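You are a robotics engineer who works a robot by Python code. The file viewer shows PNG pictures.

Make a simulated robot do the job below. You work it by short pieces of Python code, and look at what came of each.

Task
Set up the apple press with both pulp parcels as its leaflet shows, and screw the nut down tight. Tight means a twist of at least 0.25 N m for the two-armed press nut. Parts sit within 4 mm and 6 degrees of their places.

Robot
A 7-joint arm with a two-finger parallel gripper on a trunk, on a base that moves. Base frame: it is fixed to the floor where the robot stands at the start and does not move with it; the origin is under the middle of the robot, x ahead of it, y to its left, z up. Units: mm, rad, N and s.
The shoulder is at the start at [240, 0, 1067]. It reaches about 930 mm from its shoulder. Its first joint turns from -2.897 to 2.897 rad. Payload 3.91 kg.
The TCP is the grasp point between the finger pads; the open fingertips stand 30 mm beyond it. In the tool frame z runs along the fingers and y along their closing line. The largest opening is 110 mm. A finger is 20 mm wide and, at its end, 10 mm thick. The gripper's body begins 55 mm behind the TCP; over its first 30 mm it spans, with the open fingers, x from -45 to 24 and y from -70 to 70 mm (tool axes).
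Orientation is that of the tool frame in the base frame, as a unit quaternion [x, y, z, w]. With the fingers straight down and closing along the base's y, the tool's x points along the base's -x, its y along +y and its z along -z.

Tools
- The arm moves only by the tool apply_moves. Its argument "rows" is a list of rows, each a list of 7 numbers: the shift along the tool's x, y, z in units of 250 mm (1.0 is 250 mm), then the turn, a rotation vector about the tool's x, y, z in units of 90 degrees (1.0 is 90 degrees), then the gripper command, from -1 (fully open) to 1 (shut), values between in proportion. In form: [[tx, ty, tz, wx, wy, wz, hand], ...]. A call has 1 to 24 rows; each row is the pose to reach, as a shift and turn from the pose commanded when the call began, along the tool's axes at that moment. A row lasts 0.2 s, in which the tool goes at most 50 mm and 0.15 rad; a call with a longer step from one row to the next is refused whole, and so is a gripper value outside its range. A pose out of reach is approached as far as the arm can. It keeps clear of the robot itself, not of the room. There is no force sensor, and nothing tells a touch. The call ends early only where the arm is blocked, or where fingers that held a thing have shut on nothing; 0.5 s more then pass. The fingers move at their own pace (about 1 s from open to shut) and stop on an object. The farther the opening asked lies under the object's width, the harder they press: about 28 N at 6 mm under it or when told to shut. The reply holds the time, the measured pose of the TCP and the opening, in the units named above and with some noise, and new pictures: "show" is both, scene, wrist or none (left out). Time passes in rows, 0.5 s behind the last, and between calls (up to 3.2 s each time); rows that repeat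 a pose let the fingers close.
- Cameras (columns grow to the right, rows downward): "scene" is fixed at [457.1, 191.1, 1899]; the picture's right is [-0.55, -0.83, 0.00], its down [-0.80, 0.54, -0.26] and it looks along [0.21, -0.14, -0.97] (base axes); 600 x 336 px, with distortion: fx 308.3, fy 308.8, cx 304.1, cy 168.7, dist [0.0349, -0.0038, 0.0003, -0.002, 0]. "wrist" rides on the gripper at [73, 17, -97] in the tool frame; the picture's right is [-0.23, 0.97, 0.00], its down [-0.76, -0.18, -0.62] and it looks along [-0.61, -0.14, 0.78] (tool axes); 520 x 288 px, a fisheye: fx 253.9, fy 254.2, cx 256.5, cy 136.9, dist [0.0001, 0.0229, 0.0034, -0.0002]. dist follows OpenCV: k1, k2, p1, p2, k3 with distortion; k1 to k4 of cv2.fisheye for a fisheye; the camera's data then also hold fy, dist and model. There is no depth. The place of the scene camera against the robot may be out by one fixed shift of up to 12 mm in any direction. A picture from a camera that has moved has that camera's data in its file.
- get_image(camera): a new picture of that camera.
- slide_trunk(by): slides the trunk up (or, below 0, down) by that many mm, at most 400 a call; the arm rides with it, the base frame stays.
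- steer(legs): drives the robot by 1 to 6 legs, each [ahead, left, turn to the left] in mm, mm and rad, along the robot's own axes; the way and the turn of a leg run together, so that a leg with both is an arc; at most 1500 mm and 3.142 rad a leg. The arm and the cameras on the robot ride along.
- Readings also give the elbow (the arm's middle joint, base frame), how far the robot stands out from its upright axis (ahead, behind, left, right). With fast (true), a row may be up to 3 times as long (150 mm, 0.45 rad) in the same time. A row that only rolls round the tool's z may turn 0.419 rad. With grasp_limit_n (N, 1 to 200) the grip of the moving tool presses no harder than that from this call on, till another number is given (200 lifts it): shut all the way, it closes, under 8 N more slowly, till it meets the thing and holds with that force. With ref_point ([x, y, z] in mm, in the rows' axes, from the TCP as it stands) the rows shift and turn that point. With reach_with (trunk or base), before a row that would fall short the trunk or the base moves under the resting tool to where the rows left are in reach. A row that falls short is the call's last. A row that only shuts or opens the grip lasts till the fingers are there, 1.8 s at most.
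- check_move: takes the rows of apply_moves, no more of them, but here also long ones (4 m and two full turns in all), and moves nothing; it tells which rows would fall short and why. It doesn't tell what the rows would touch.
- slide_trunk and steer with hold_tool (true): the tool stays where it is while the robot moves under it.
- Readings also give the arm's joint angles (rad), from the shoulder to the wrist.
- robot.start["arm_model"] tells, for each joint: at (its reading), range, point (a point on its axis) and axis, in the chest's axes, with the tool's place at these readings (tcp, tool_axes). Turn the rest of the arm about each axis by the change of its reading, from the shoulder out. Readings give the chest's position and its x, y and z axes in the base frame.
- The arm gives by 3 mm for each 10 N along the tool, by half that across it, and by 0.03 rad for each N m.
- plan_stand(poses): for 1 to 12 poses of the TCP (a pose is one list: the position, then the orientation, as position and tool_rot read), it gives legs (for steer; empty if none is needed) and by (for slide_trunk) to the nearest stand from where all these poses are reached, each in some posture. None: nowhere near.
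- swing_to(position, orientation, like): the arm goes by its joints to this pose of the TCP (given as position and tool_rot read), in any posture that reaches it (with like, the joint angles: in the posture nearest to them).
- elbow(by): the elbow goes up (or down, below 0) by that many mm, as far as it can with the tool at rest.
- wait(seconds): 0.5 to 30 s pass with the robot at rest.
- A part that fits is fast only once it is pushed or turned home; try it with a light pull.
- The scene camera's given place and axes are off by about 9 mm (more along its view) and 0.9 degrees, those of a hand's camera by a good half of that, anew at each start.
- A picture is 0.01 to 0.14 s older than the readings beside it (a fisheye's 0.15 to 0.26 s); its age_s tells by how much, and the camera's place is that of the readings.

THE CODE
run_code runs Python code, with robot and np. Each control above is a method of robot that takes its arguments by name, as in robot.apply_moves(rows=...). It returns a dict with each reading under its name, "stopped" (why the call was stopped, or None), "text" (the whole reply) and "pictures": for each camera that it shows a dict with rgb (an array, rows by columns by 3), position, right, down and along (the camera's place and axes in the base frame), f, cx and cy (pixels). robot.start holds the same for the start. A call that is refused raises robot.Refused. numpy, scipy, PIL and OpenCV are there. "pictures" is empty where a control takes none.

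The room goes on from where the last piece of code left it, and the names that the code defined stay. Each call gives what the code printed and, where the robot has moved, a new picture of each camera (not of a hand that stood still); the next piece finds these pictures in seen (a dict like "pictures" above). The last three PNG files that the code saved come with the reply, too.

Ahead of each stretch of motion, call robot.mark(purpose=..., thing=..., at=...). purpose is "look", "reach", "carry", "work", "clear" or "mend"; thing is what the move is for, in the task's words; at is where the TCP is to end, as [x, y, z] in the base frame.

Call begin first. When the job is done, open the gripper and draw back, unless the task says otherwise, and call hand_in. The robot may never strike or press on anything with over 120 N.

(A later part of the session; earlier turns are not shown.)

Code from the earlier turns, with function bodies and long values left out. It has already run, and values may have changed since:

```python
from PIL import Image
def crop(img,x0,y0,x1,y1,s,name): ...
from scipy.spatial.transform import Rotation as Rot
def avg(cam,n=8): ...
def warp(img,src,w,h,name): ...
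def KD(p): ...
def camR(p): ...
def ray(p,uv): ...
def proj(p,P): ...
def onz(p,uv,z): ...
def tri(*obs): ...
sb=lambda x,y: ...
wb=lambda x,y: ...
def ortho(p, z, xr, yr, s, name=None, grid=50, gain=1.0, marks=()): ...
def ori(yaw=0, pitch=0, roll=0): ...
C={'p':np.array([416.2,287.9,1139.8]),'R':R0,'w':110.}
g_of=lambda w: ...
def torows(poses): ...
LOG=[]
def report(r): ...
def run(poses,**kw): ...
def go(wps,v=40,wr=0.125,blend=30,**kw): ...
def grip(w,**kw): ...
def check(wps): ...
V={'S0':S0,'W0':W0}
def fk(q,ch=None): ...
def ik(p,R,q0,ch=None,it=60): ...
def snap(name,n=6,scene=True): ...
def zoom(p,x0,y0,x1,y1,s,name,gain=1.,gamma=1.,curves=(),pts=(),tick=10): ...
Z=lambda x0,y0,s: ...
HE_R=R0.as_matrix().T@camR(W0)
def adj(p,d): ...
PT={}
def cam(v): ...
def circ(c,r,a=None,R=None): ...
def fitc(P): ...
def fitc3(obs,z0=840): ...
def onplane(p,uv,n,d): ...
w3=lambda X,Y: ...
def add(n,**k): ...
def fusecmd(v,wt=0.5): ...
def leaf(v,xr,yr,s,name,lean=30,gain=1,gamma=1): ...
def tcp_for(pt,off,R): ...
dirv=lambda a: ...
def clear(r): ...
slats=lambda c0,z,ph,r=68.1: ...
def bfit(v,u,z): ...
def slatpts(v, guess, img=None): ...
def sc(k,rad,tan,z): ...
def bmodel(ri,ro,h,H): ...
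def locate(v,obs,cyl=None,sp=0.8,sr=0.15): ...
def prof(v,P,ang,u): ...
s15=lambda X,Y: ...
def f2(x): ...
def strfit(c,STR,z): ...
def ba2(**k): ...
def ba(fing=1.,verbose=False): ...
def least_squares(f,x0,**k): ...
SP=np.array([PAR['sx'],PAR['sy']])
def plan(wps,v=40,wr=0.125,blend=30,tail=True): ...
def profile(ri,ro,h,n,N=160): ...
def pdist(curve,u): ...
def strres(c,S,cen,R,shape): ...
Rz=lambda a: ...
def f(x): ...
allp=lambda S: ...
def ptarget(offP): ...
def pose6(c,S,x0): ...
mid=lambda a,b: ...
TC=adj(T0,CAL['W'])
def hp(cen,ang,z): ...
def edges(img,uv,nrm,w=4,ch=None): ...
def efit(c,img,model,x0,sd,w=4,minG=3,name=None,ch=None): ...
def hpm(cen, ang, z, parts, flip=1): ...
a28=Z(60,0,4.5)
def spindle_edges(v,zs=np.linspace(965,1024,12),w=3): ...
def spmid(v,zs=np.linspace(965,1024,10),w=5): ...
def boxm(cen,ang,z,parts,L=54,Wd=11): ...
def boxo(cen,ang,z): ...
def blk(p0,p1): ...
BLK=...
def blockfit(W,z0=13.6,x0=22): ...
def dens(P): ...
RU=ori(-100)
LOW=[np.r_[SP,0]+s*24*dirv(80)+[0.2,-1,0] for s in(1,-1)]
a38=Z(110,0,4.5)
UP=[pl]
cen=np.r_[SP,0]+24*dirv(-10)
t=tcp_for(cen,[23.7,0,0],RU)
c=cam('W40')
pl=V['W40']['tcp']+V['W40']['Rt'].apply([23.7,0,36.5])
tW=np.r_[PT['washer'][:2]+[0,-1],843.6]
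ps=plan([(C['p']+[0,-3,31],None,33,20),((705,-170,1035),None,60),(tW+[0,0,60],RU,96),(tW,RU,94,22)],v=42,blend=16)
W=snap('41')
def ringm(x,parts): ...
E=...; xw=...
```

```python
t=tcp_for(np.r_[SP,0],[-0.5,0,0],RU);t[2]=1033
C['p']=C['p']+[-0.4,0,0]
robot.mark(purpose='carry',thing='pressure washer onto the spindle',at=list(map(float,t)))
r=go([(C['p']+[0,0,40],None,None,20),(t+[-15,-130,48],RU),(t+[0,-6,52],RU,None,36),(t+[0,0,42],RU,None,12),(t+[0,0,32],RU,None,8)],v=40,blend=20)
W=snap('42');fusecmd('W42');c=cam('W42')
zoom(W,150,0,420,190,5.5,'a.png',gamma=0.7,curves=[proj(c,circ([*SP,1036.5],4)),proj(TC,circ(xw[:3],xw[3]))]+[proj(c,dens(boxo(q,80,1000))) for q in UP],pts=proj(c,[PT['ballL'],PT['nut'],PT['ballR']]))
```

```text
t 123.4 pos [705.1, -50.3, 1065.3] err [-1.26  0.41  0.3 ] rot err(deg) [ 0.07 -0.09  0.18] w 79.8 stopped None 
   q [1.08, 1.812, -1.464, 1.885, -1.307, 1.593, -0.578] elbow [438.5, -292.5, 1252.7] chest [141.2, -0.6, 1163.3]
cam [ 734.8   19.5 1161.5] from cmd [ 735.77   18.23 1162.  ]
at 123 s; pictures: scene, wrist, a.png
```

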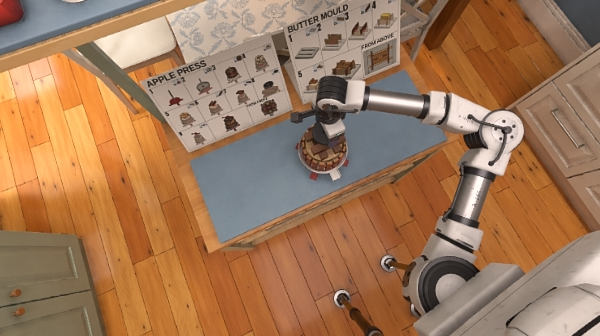

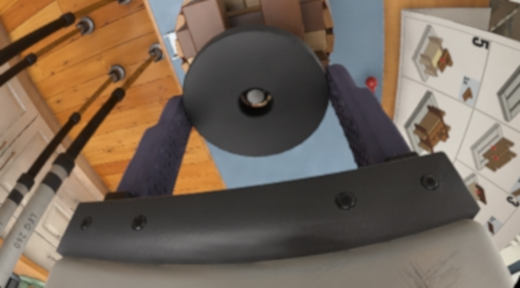

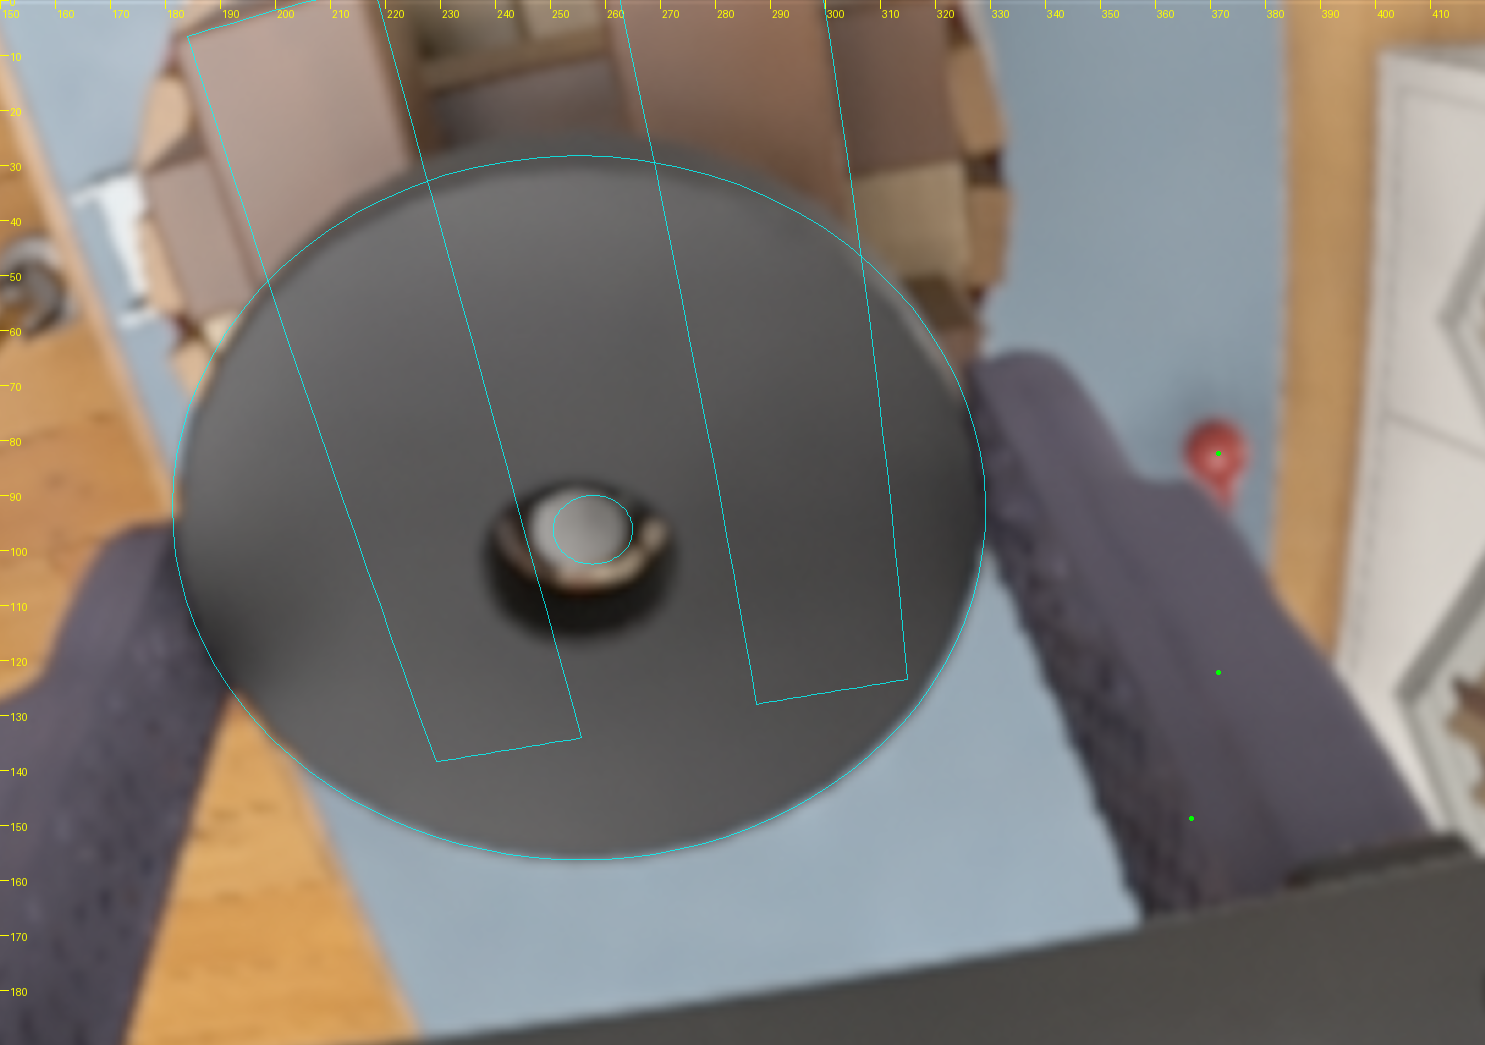

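```python
r=go([(t+[0,0,20],None,None,7),(t+[0,0,5],None,None,12),(t,None,None,6)],v=12,blend=0)
W=snap('43');fusecmd('W43');c=cam('W43')
zoom(W,130,0,420,190,5,'a.png',gamma=0.7,curves=[proj(c,circ([*SP,1036.5],4)),proj(TC,circ(xw[:3],xw[3]))]+[proj(c,dens(boxo(q,80,1000))) for q in UP],pts=proj(c,[PT['ballL'],PT['nut'],PT['ballR']]))
print(PT['nut'],PT['ballL'],PT['ballR'])
im=Image.new('RGB',(1500,800));im.paste(zoom(V['W35'],0,5,90,100,8,None,gamma=0.7),(0,0));im.paste(zoom(V['W32'],380,80,440,165,9,None,gamma=0.7,curves=[proj(cam('W32'),circ(np.r_[PT['nut'][:2],z],18)) for z in(811.1,PT['nut'][2])]),(750,0));im.save('b.png')
```

```text
t 124.8 pos [706.2, -51.1, 1034.1] err [-0.16 -0.39  1.1 ] rot err(deg) [ 0.07 -0.09  0.18] w 79.8 stopped None 
   q [1.079, 1.775, -1.517, 1.906, -1.36, 1.553, -0.567] elbow [436.0, -294.1, 1236.0] chest [141.2, -0.7, 1163.4]
cam [ 735.6   18.9 1130.1] from cmd [ 735.77   18.23 1130.  ]
[ 822.6  -270.73  838.12] [ 835.03 -202.21  827.76] [ 810.32 -340.01  827.76]
at 125 s; pictures: scene, wrist, a.png, b.png
```

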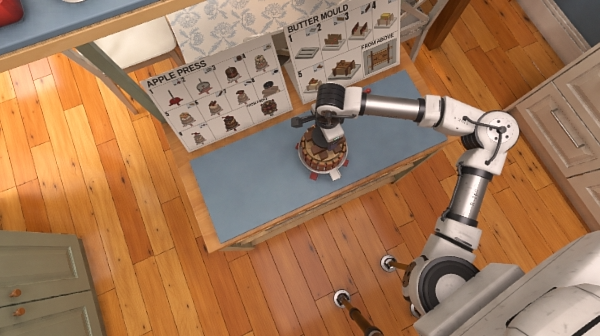

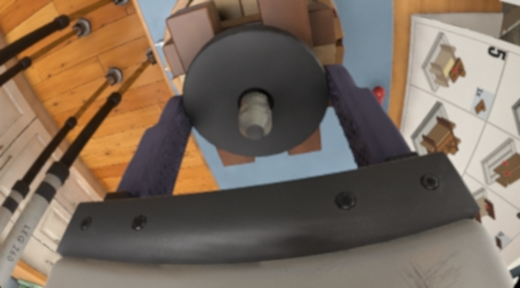

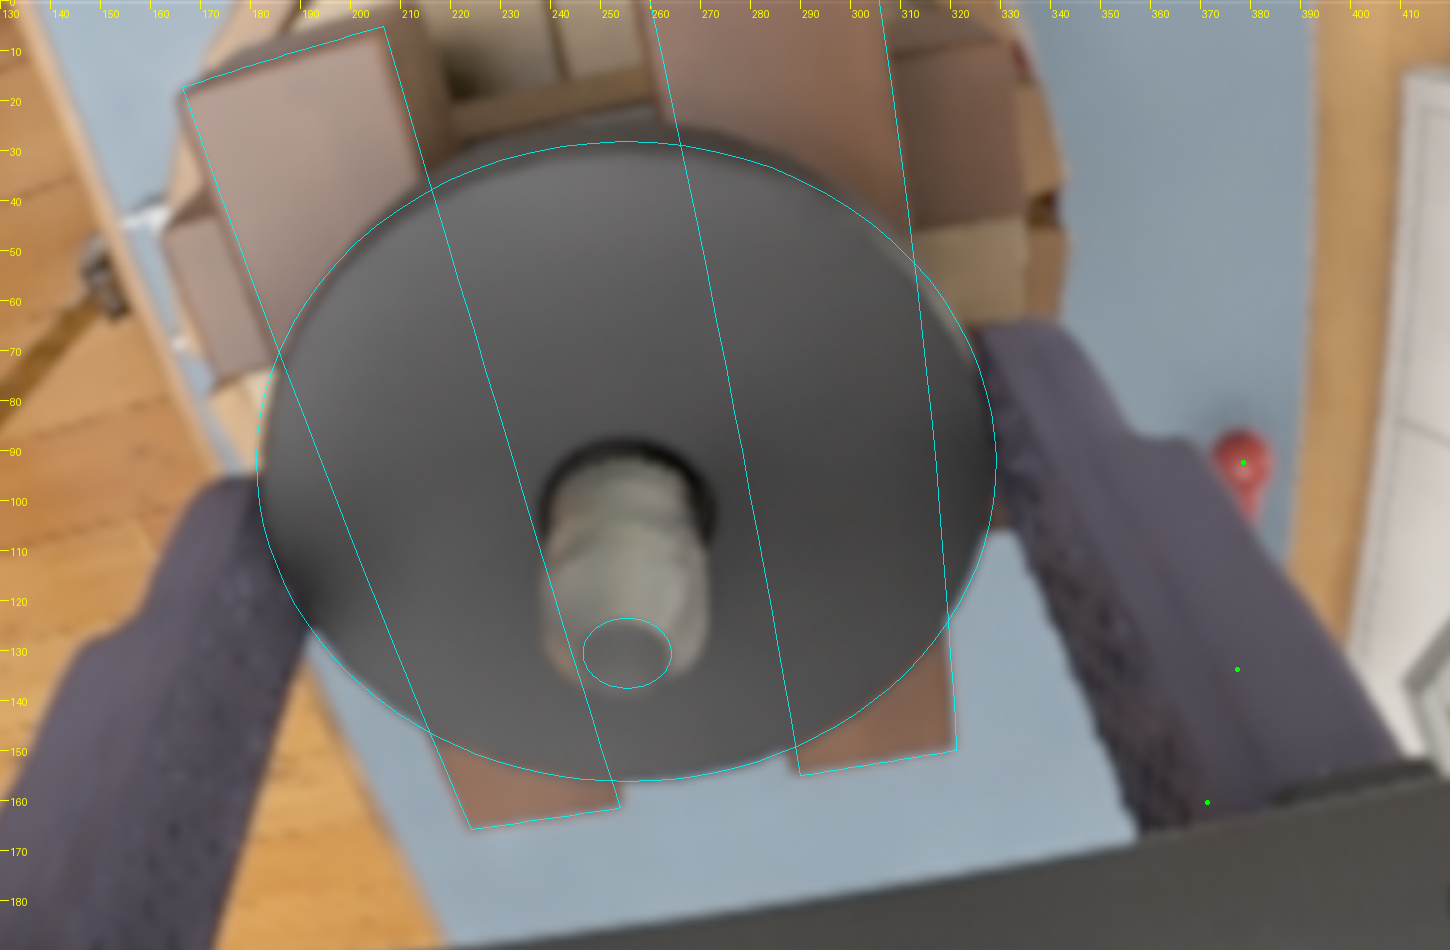

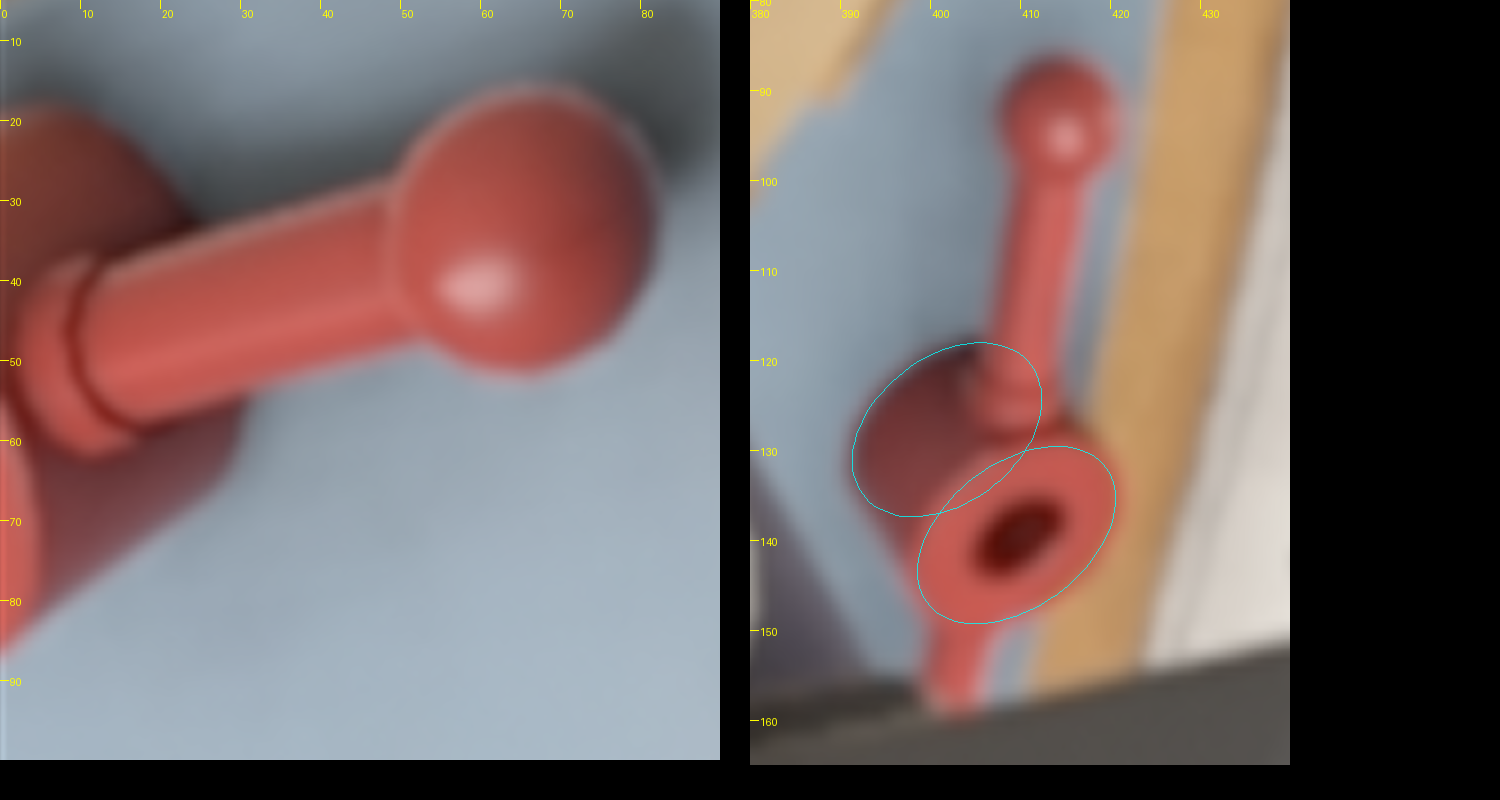

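```python
robot.mark(purpose='clear',thing='pressure washer',at=[706,-60,1060]);grip(90)
e=PT['ballL']-PT['ballR'];AN=np.degrees(np.arctan2(e[1],e[0]));RN=ori(AN-180);tN=np.array([822.6,-270.9,848.5]);print(AN)
robot.mark(purpose='reach',thing='two-armed press nut',at=list(map(float,tN)))
ps=plan([(C['p']+[0,-3,28],None,90,20),((720,-135,1055),None,85),(tN+[-8,10,85],RN,58),(tN+[0,0,40],RN,54,30),(tN,RN,52,22)],v=42,blend=18)
r=run(ps+[(ps[-1][0],ps[-1][1],0)])
W=snap('44');fusecmd('W44')
xn,E=efit(TC,W['rgb'],lambda x:ringm(x,[(x[3],0,120,155,8),(x[3],0,205,245,8),(x[4],0,0,340,18),(x[3],0,-70,70,20)]),[0,0,10,19,8.3],[4,1,1,1,1],w=5,minG=1)
zoom(W,170,0,340,190,6,'a.png',gamma=0.6,pts=E,curves=[proj(TC,circ(xn[:3],rr)) for rr in xn[3:]])
zoom(V['S44'],295,110,355,175,14,'b.png',curves=[proj(cam('S29'),boxo(q,80,1000)) for q in UP]+[proj(cam('S29'),circ([*SP,1011.5],40))])
```

```text
t 125.5 pos [705.7, -51.5, 1034.1] err [-0.66 -0.79  1.1 ] rot err(deg) [ 0.07 -0.09  0.18] w 89.7 stopped None 
   q [1.08, 1.775, -1.517, 1.906, -1.36, 1.553, -0.567] elbow [436.2, -295.3, 1236.9] chest [140.9, -0.6, 1163.4]
79.83474588869889
t 129.7 pos [822.1, -271.1, 848.6] err [-0.5 -0.2  0.1] rot err(deg) [-0.16  0.01  0.03] w 39.7 stopped None 
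   q [0.983, 1.478, -1.742, 1.093, -1.574, 1.377, -1.276] elbow [470.8, -279.1, 1123.4] chest [140.9, -0.6, 1163.4]
cam [ 851.6 -201.9  945.4] from cmd [ 852.22 -202.05  945.5 ]
efit [-0.08  0.    9.9  19.5   8.53] n 54 rms px 0.37
at 130 s; pictures: scene, wrist, a.png, b.png
```

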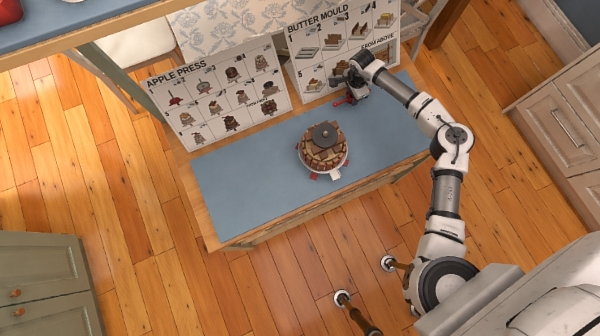

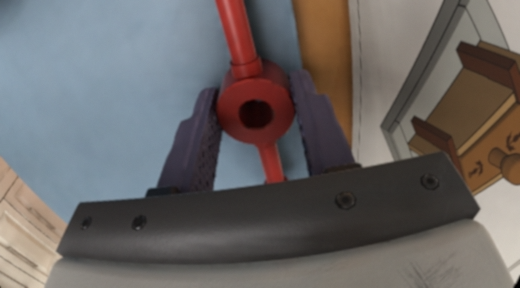

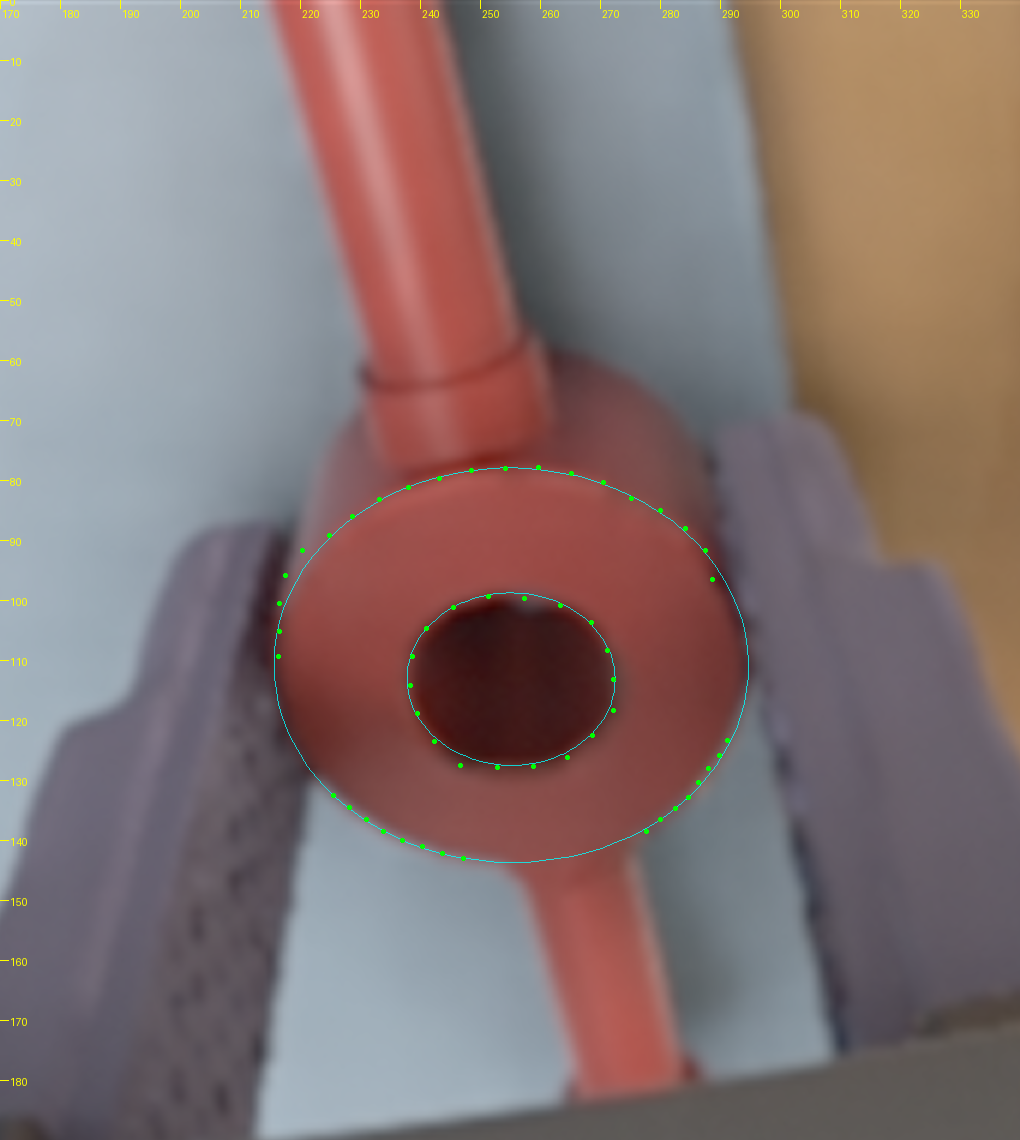

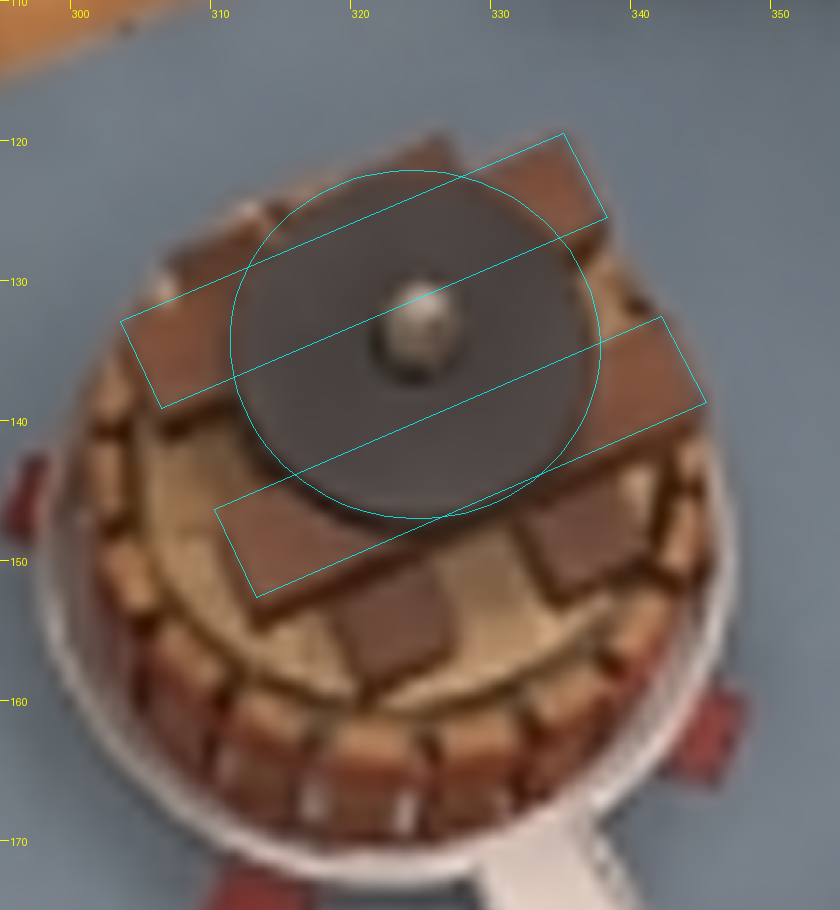

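```python
Y0=25;t=np.r_[SP,1068.5]
r=check([((780,-190,1050),ori(-30)),(t+[0,0,20],ori(Y0)),(t,ori(Y0))]+[(t-[0,0,10],ori(y)) for y in(-50,-130,-210,-298)])
robot.mark(purpose='carry',thing='press nut onto the spindle',at=list(map(float,t)))
r=go([(C['p']+[0,0,40],None,None,22),((790,-205,1020),ori(-45)),(t+[28,-55,22],ori(5)),(t+[0,0,21],ori(Y0),None,28),(t+[0,0,10],None,None,12),(t,None,None,7)],v=36,wr=0.145,blend=20)
W=snap('45');fusecmd('W45');c=cam('W45')
zoom(W,130,0,420,190,5,'a.png',gamma=0.7,curves=[proj(c,circ([*SP,1011.5],40)),proj(TC,circ(xn[:3],xn[3]))]+[proj(c,dens(boxo(q,80,1000))) for q in UP])
zoom(V['S45'],295,105,360,175,12,'b.png')
```

```text
would fall short: row 7 (row 7: joint 7 at its end (1 is at the shoulder); short by 0.0 mm and 0.349 rad; another posture of the arm reaches the last pose; with reach_with the robot looks for a place from which the rows are in reach)
t 134.2 pos [705.4, -52.0, 1070.0] err [-0.87 -0.8   1.5 ] rot err(deg) [-0.09 -0.14 -0.04] w 39.7 stopped None 
   q [1.066, 1.733, -1.391, 1.88, -1.361, 1.691, -2.738] elbow [440.9, -290.8, 1222.1] chest [139.9, 0.4, 1161.1]
cam [ 631.6  -66.2 1166.9] from cmd [ 632.92  -66.64 1165.5 ]
at 134 s; pictures: scene, wrist, a.png, b.png
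```

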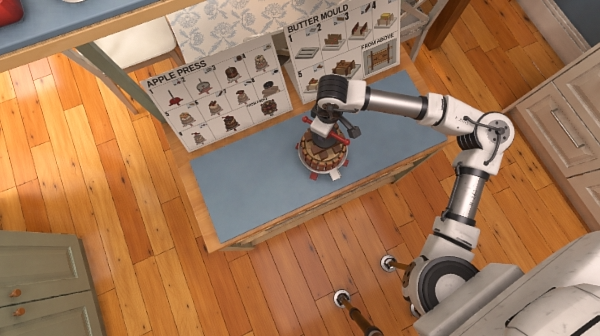

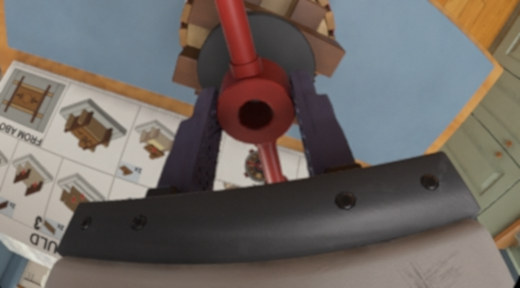

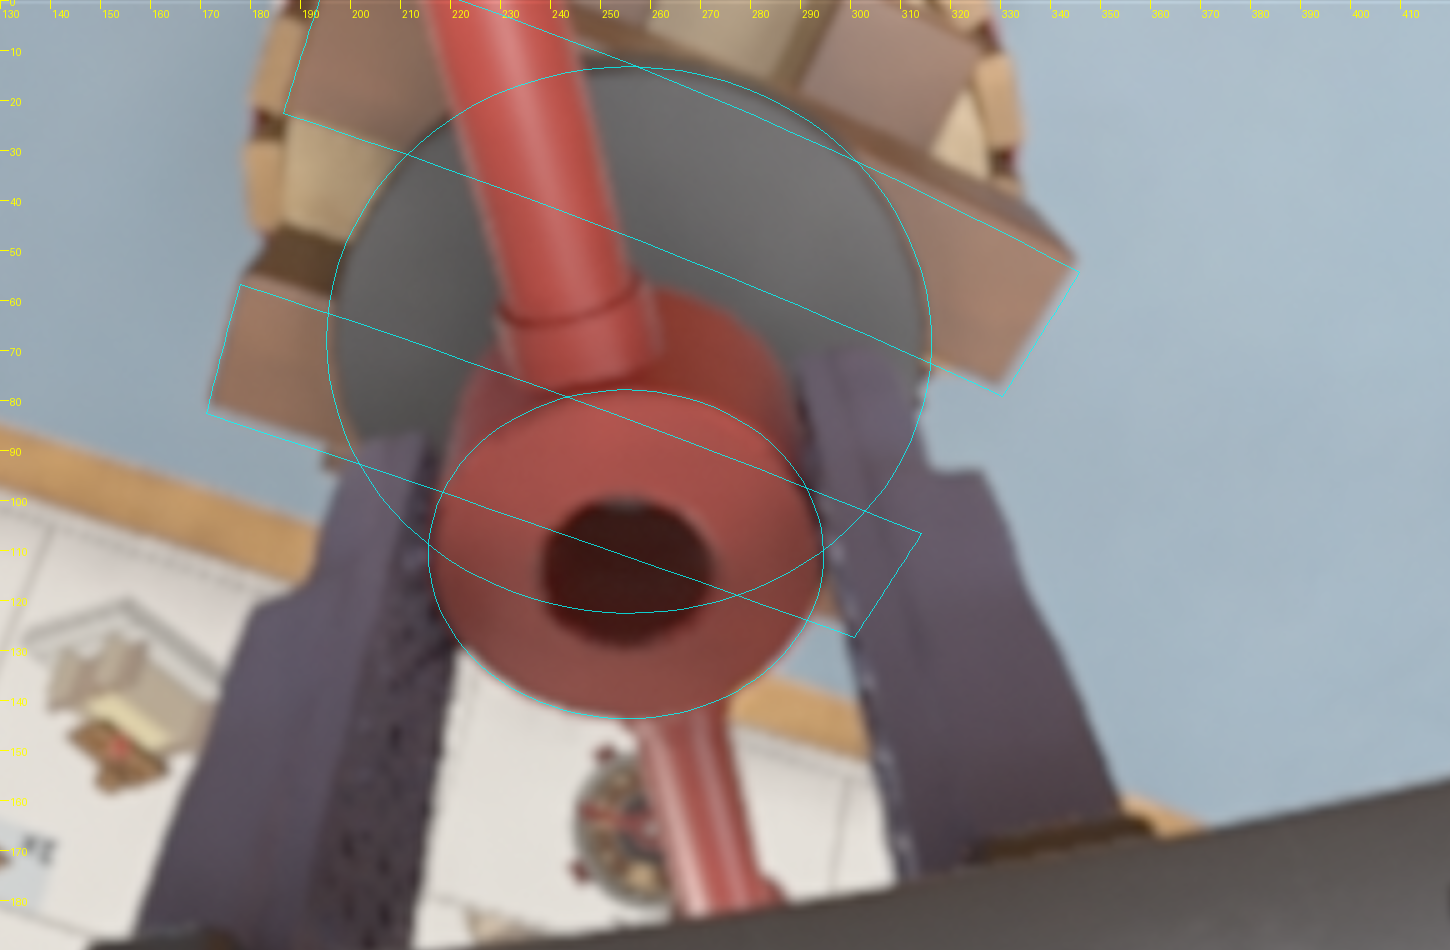

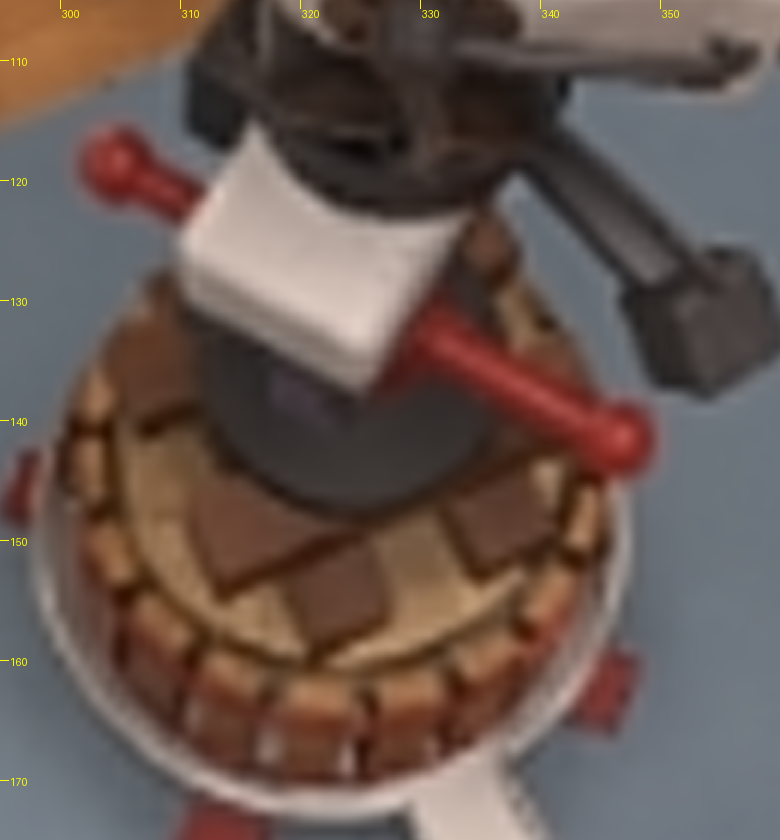

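```python
robot.mark(purpose='work',thing='press nut (set on the thread)',at=[float(SP[0]),float(SP[1]),1064])
r=go([(np.r_[SP+[0.3,0.2],1063.5],None)],v=4)
def zs(r):
    W=robot.get_image(camera='wrist')['pictures']['wrist'];x,M,_,_=fk(r['joint angles'],r['chest position'])
    yaw=lambda M:np.degrees((Rot.from_matrix(M)*C['R'].inv()).as_rotvec()[2])
    print('z cmd',C['p'][2],'read',r['position'][2],'cam',round(W['position'][2]-97,1),'fk',round(x[2],1),'| yaw err',np.array([yaw(Rot.from_quat(r['tool_rot']).as_matrix()),yaw(camR(W)@HE_R.T),yaw(M)]),[l for l in r['text'].split('\n') if 'allow' in l])
zs(r)
W=snap('46',scene=False);fusecmd('W46');c=cam('W46')
zoom(W,130,0,420,190,5,'a.png',gamma=0.7,curves=[proj(c,circ([*SP,1011.5],40)),proj(TC,circ(xn[:3],xn[3]))]+[proj(c,dens(boxo(q,80,1000))) for q in UP])
```

```text
t 135.3 pos [705.4, -52.0, 1069.9] err [-1.17 -1.    6.4 ] rot err(deg) [-0.09 -0.14 -0.04] w 39.7 stopped None 
   q [1.066, 1.731, -1.391, 1.878, -1.363, 1.691, -2.738] elbow [440.9, -290.8, 1222.1] chest [139.2, 0.5, 1161.0]
z cmd 1063.5 read 1069.9 cam 1069.8 fk 1070.1 | yaw err [-0.04  0.04 -0.05] ["joints allow a turn about the tool's z of: [5.76, -0.175]"]
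cam [ 631.4  -66.1 1166.8] from cmd [ 633.22  -66.44 1160.5 ]
at 135 s; pictures: scene, wrist, a.png
```

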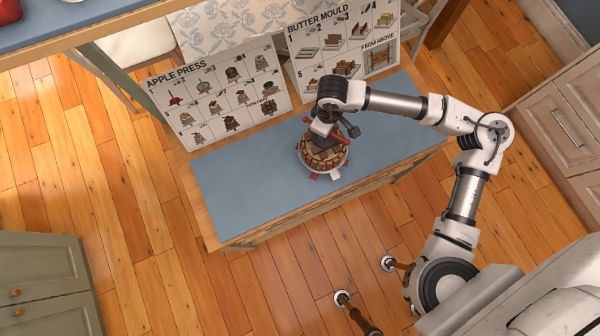

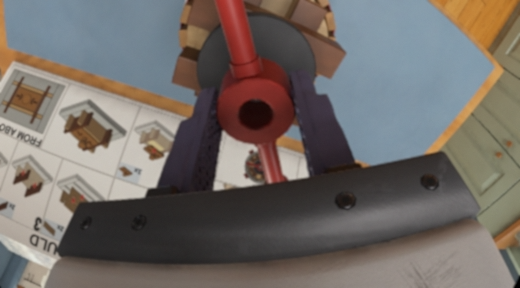

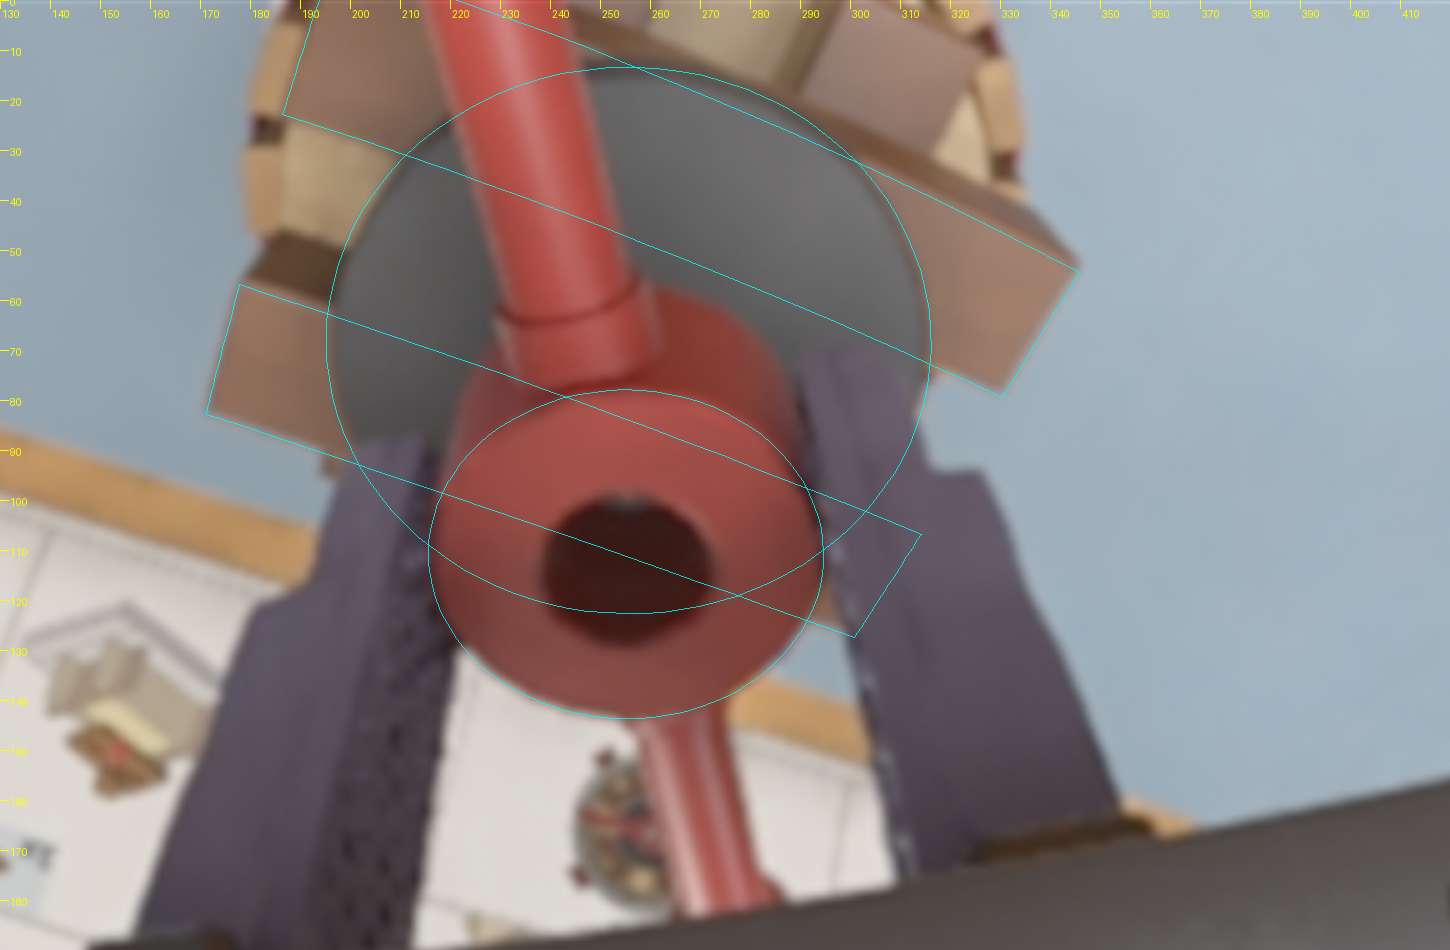

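```python
def prof_(total,step):
    for n in range(1,200):
        wt=np.ones(n)
        for i,f in enumerate((0.4,0.8)[:n]): wt[i]=min(wt[i],f);wt[-1-i]=min(wt[-1-i],f*(0.6 if i==0 else 0.9))
        if wt.sum()*step>=abs(total): return np.cumsum(wt)/wt.sum()
def rollrows(rows,**kw):
    """rows: (z, roll from now in rad (clockwise from above), width)"""
    R_=[[0.,0.,float((C['p'][2]-z)/250),0.,0.,float(a/(np.pi/2)),g_of(w)] for z,a,w in rows]
    r=robot.apply_moves(rows=R_,**kw);z,a,w=rows[-1]
    C['p']=np.r_[C['p'][:2],z];C['R']=C['R']*Rot.from_rotvec([0,0,a]);C['w']=w;LOG.append((dict(C),r));report(r)
    if r['stopped'] or 'out of reach' in r['text']: print(r['text'])
    zs(r);return r
robot.mark(purpose='work',thing='press nut (screw down)',at=[float(SP[0]),float(SP[1]),1064])
f=prof_(5.6,0.33);print(len(f))
rows=[(float(np.interp(u,[0,0.1,1],[1063.5,1066.5,1063.5])),5.6*u,0) for u in f]
try: r=rollrows(rows)
except robot.Refused as e:
    print(e);r=rollrows([(1063.5,5.6*u,0) for u in f])
W=snap('47');fusecmd('W47');c=cam('W47')
def nutview(v):
    c=cam('W'+v);zoom(V['W'+v],130,0,420,190,4,'a.png',gamma=0.7,curves=[proj(c,circ([*SP,1011.5],40)),proj(TC,circ(xn[:3],xn[3]))]+[proj(c,dens(boxo(q,80,1000))) for q in UP])
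    zoom(V['S'+v],285,100,365,185,10,'b.png',curves=[proj(cam('S29'),boxo(q,80,1000)) for q in UP],pts=proj(cam('S29'),[PT[k] for k in PT if k[:3]=='leg']))
nutview('47')
```

```text
19
t 139.4 pos [704.9, -51.6, 1066.9] err [-1.67 -0.6   3.4 ] rot err(deg) [-0.04 -0.16  0.12] w 39.7 stopped None 
   q [1.087, 1.923, -1.539, 1.883, -1.225, 1.494, 2.805] elbow [426.9, -281.9, 1287.5] chest [138.9, -0.6, 1162.3]
z cmd 1063.5 read 1066.9 cam 1066.4 fk 1066.5 | yaw err [0.12 0.24 0.3 ] ["joints allow a turn about the tool's z of: [0.175, -5.76]"]
cam [ 658.6 -108.2 1163.4] from cmd [ 659.44 -109.28 1160.5 ]
at 139 s; pictures: scene, wrist, a.png, b.png
```

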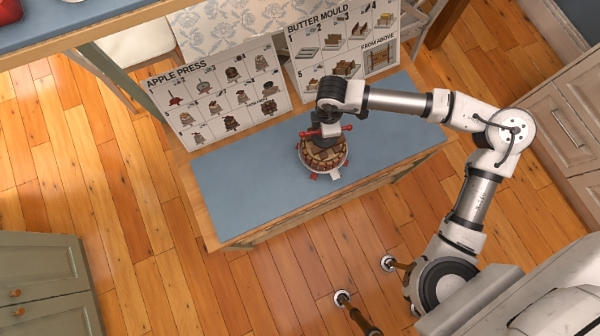

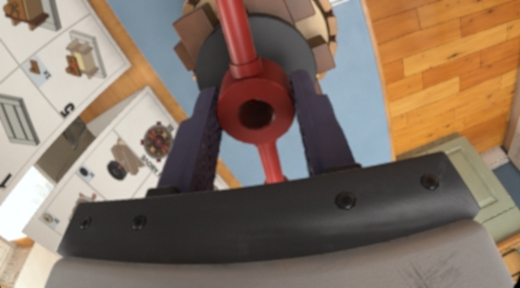

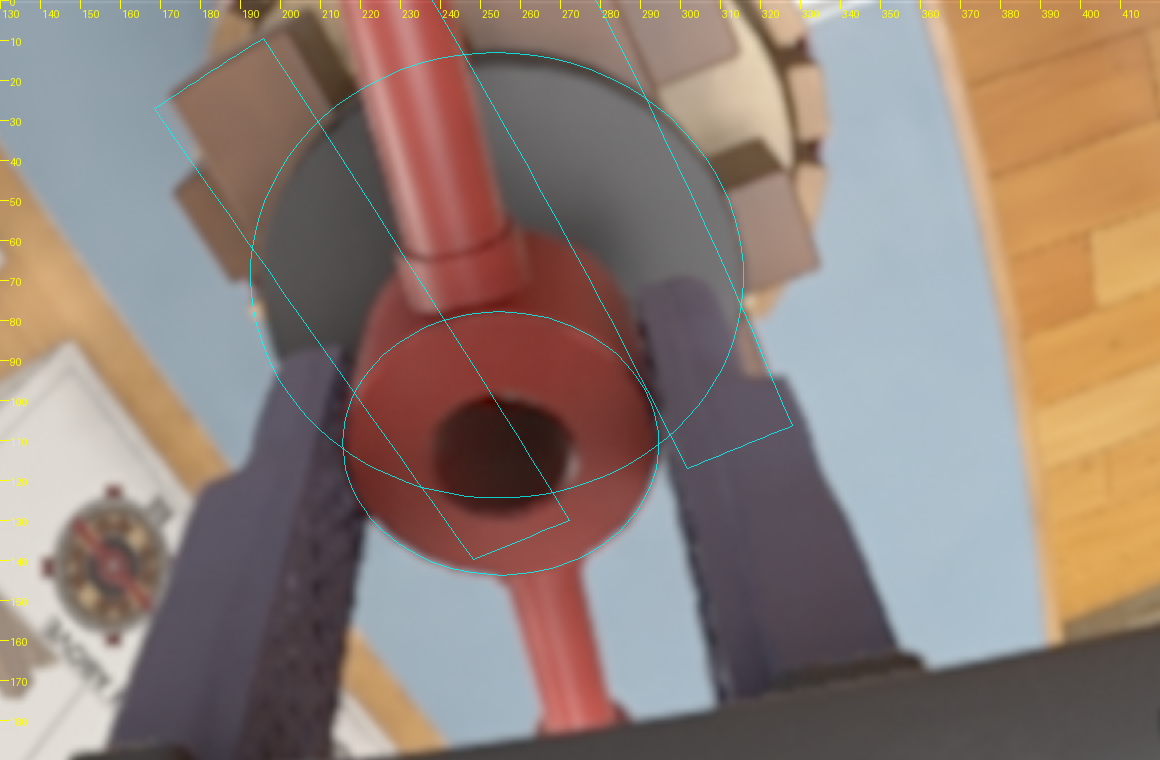

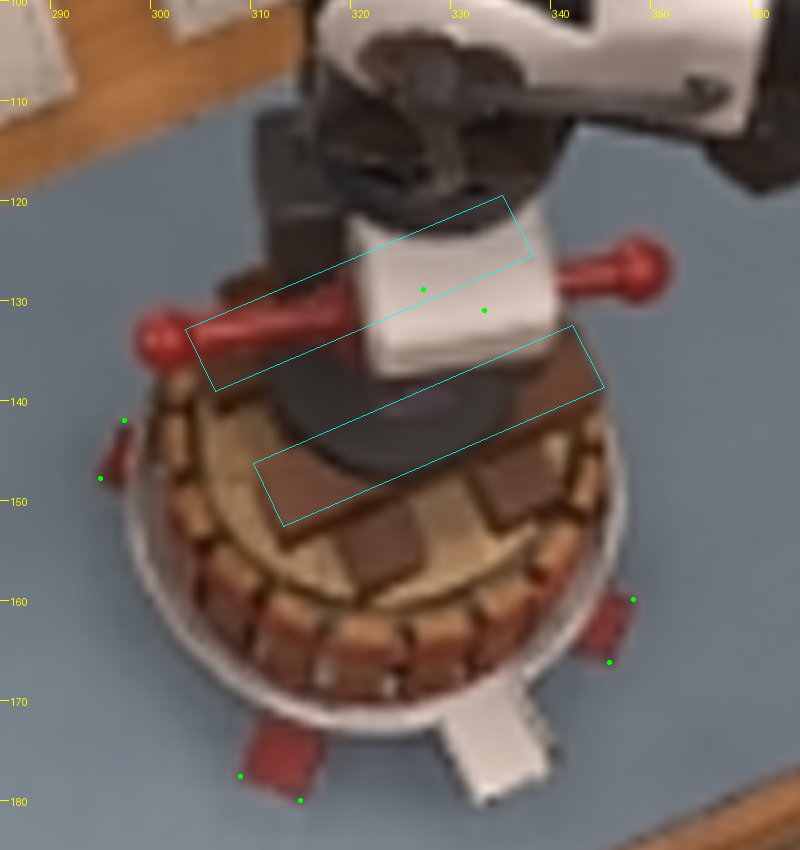

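```python
print(C)
print(xn)
nutview('47')
```

```text
{'p': array([ 706.57,  -51.  , 1063.5 ]), 'R': Rotation.from_matrix(array([[-0.44, -0.9 ,  0.  ],
                            [-0.9 ,  0.44, -0.  ],
                            [ 0.  ,  0.  , -1.  ]])), 'w': 0}
[-0.08  0.    9.9  19.5   8.53]
at 139 s; pictures: a.png, b.png
```

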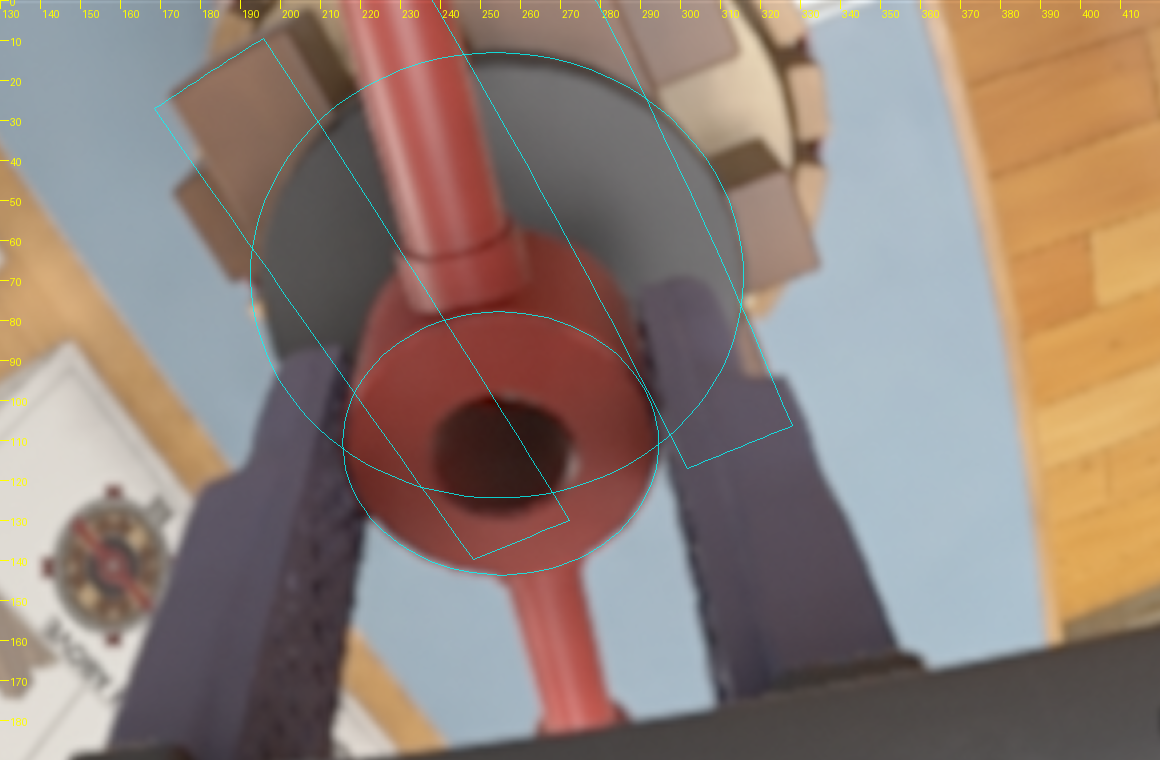

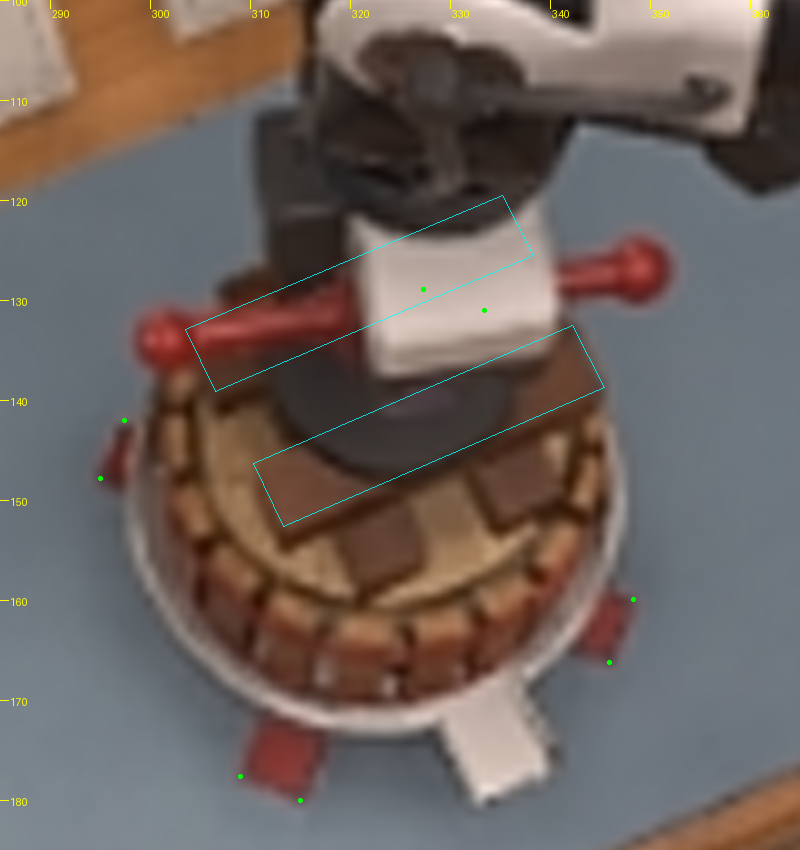

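```python
def onx(uv,x):
    d=ray(TC,np.array(uv,float));o=np.array(TC['position']);return o+d*((x-o[0])/d[:,0])[:,None]
print(onx([(200,88),(214,86),(191,116),(181,121),(160,170),(308,73),(318,93),(327,94),(352,160),(289,75)],10))
zoom(V['W10'],180,40,340,200,6,'a.png',gamma=0.6,pts=proj(TC,[(10,y,z) for y in(-10,0,10) for z in (30,20,10,0)]))
zoom(V['W47'],140,40,380,200,5,'b.png',gamma=0.6,pts=proj(TC,[(10,y,z) for y in(-30,-20,20,30) for z in (30,20,10,0)]))
```

```text
[[ 10.   -29.61  30.67]
 [ 10.   -21.03  29.23]
 [ 10.   -28.67   2.8 ]
 [ 10.   -33.29   0.21]
 [ 10.   -34.57 -30.95]
 [ 10.    29.62  23.6 ]
 [ 10.    30.54   2.6 ]
 [ 10.    34.18   0.6 ]
 [ 10.    33.44 -39.81]
 [ 10.    19.88  24.92]]
at 139 s; pictures: a.png, b.png
```

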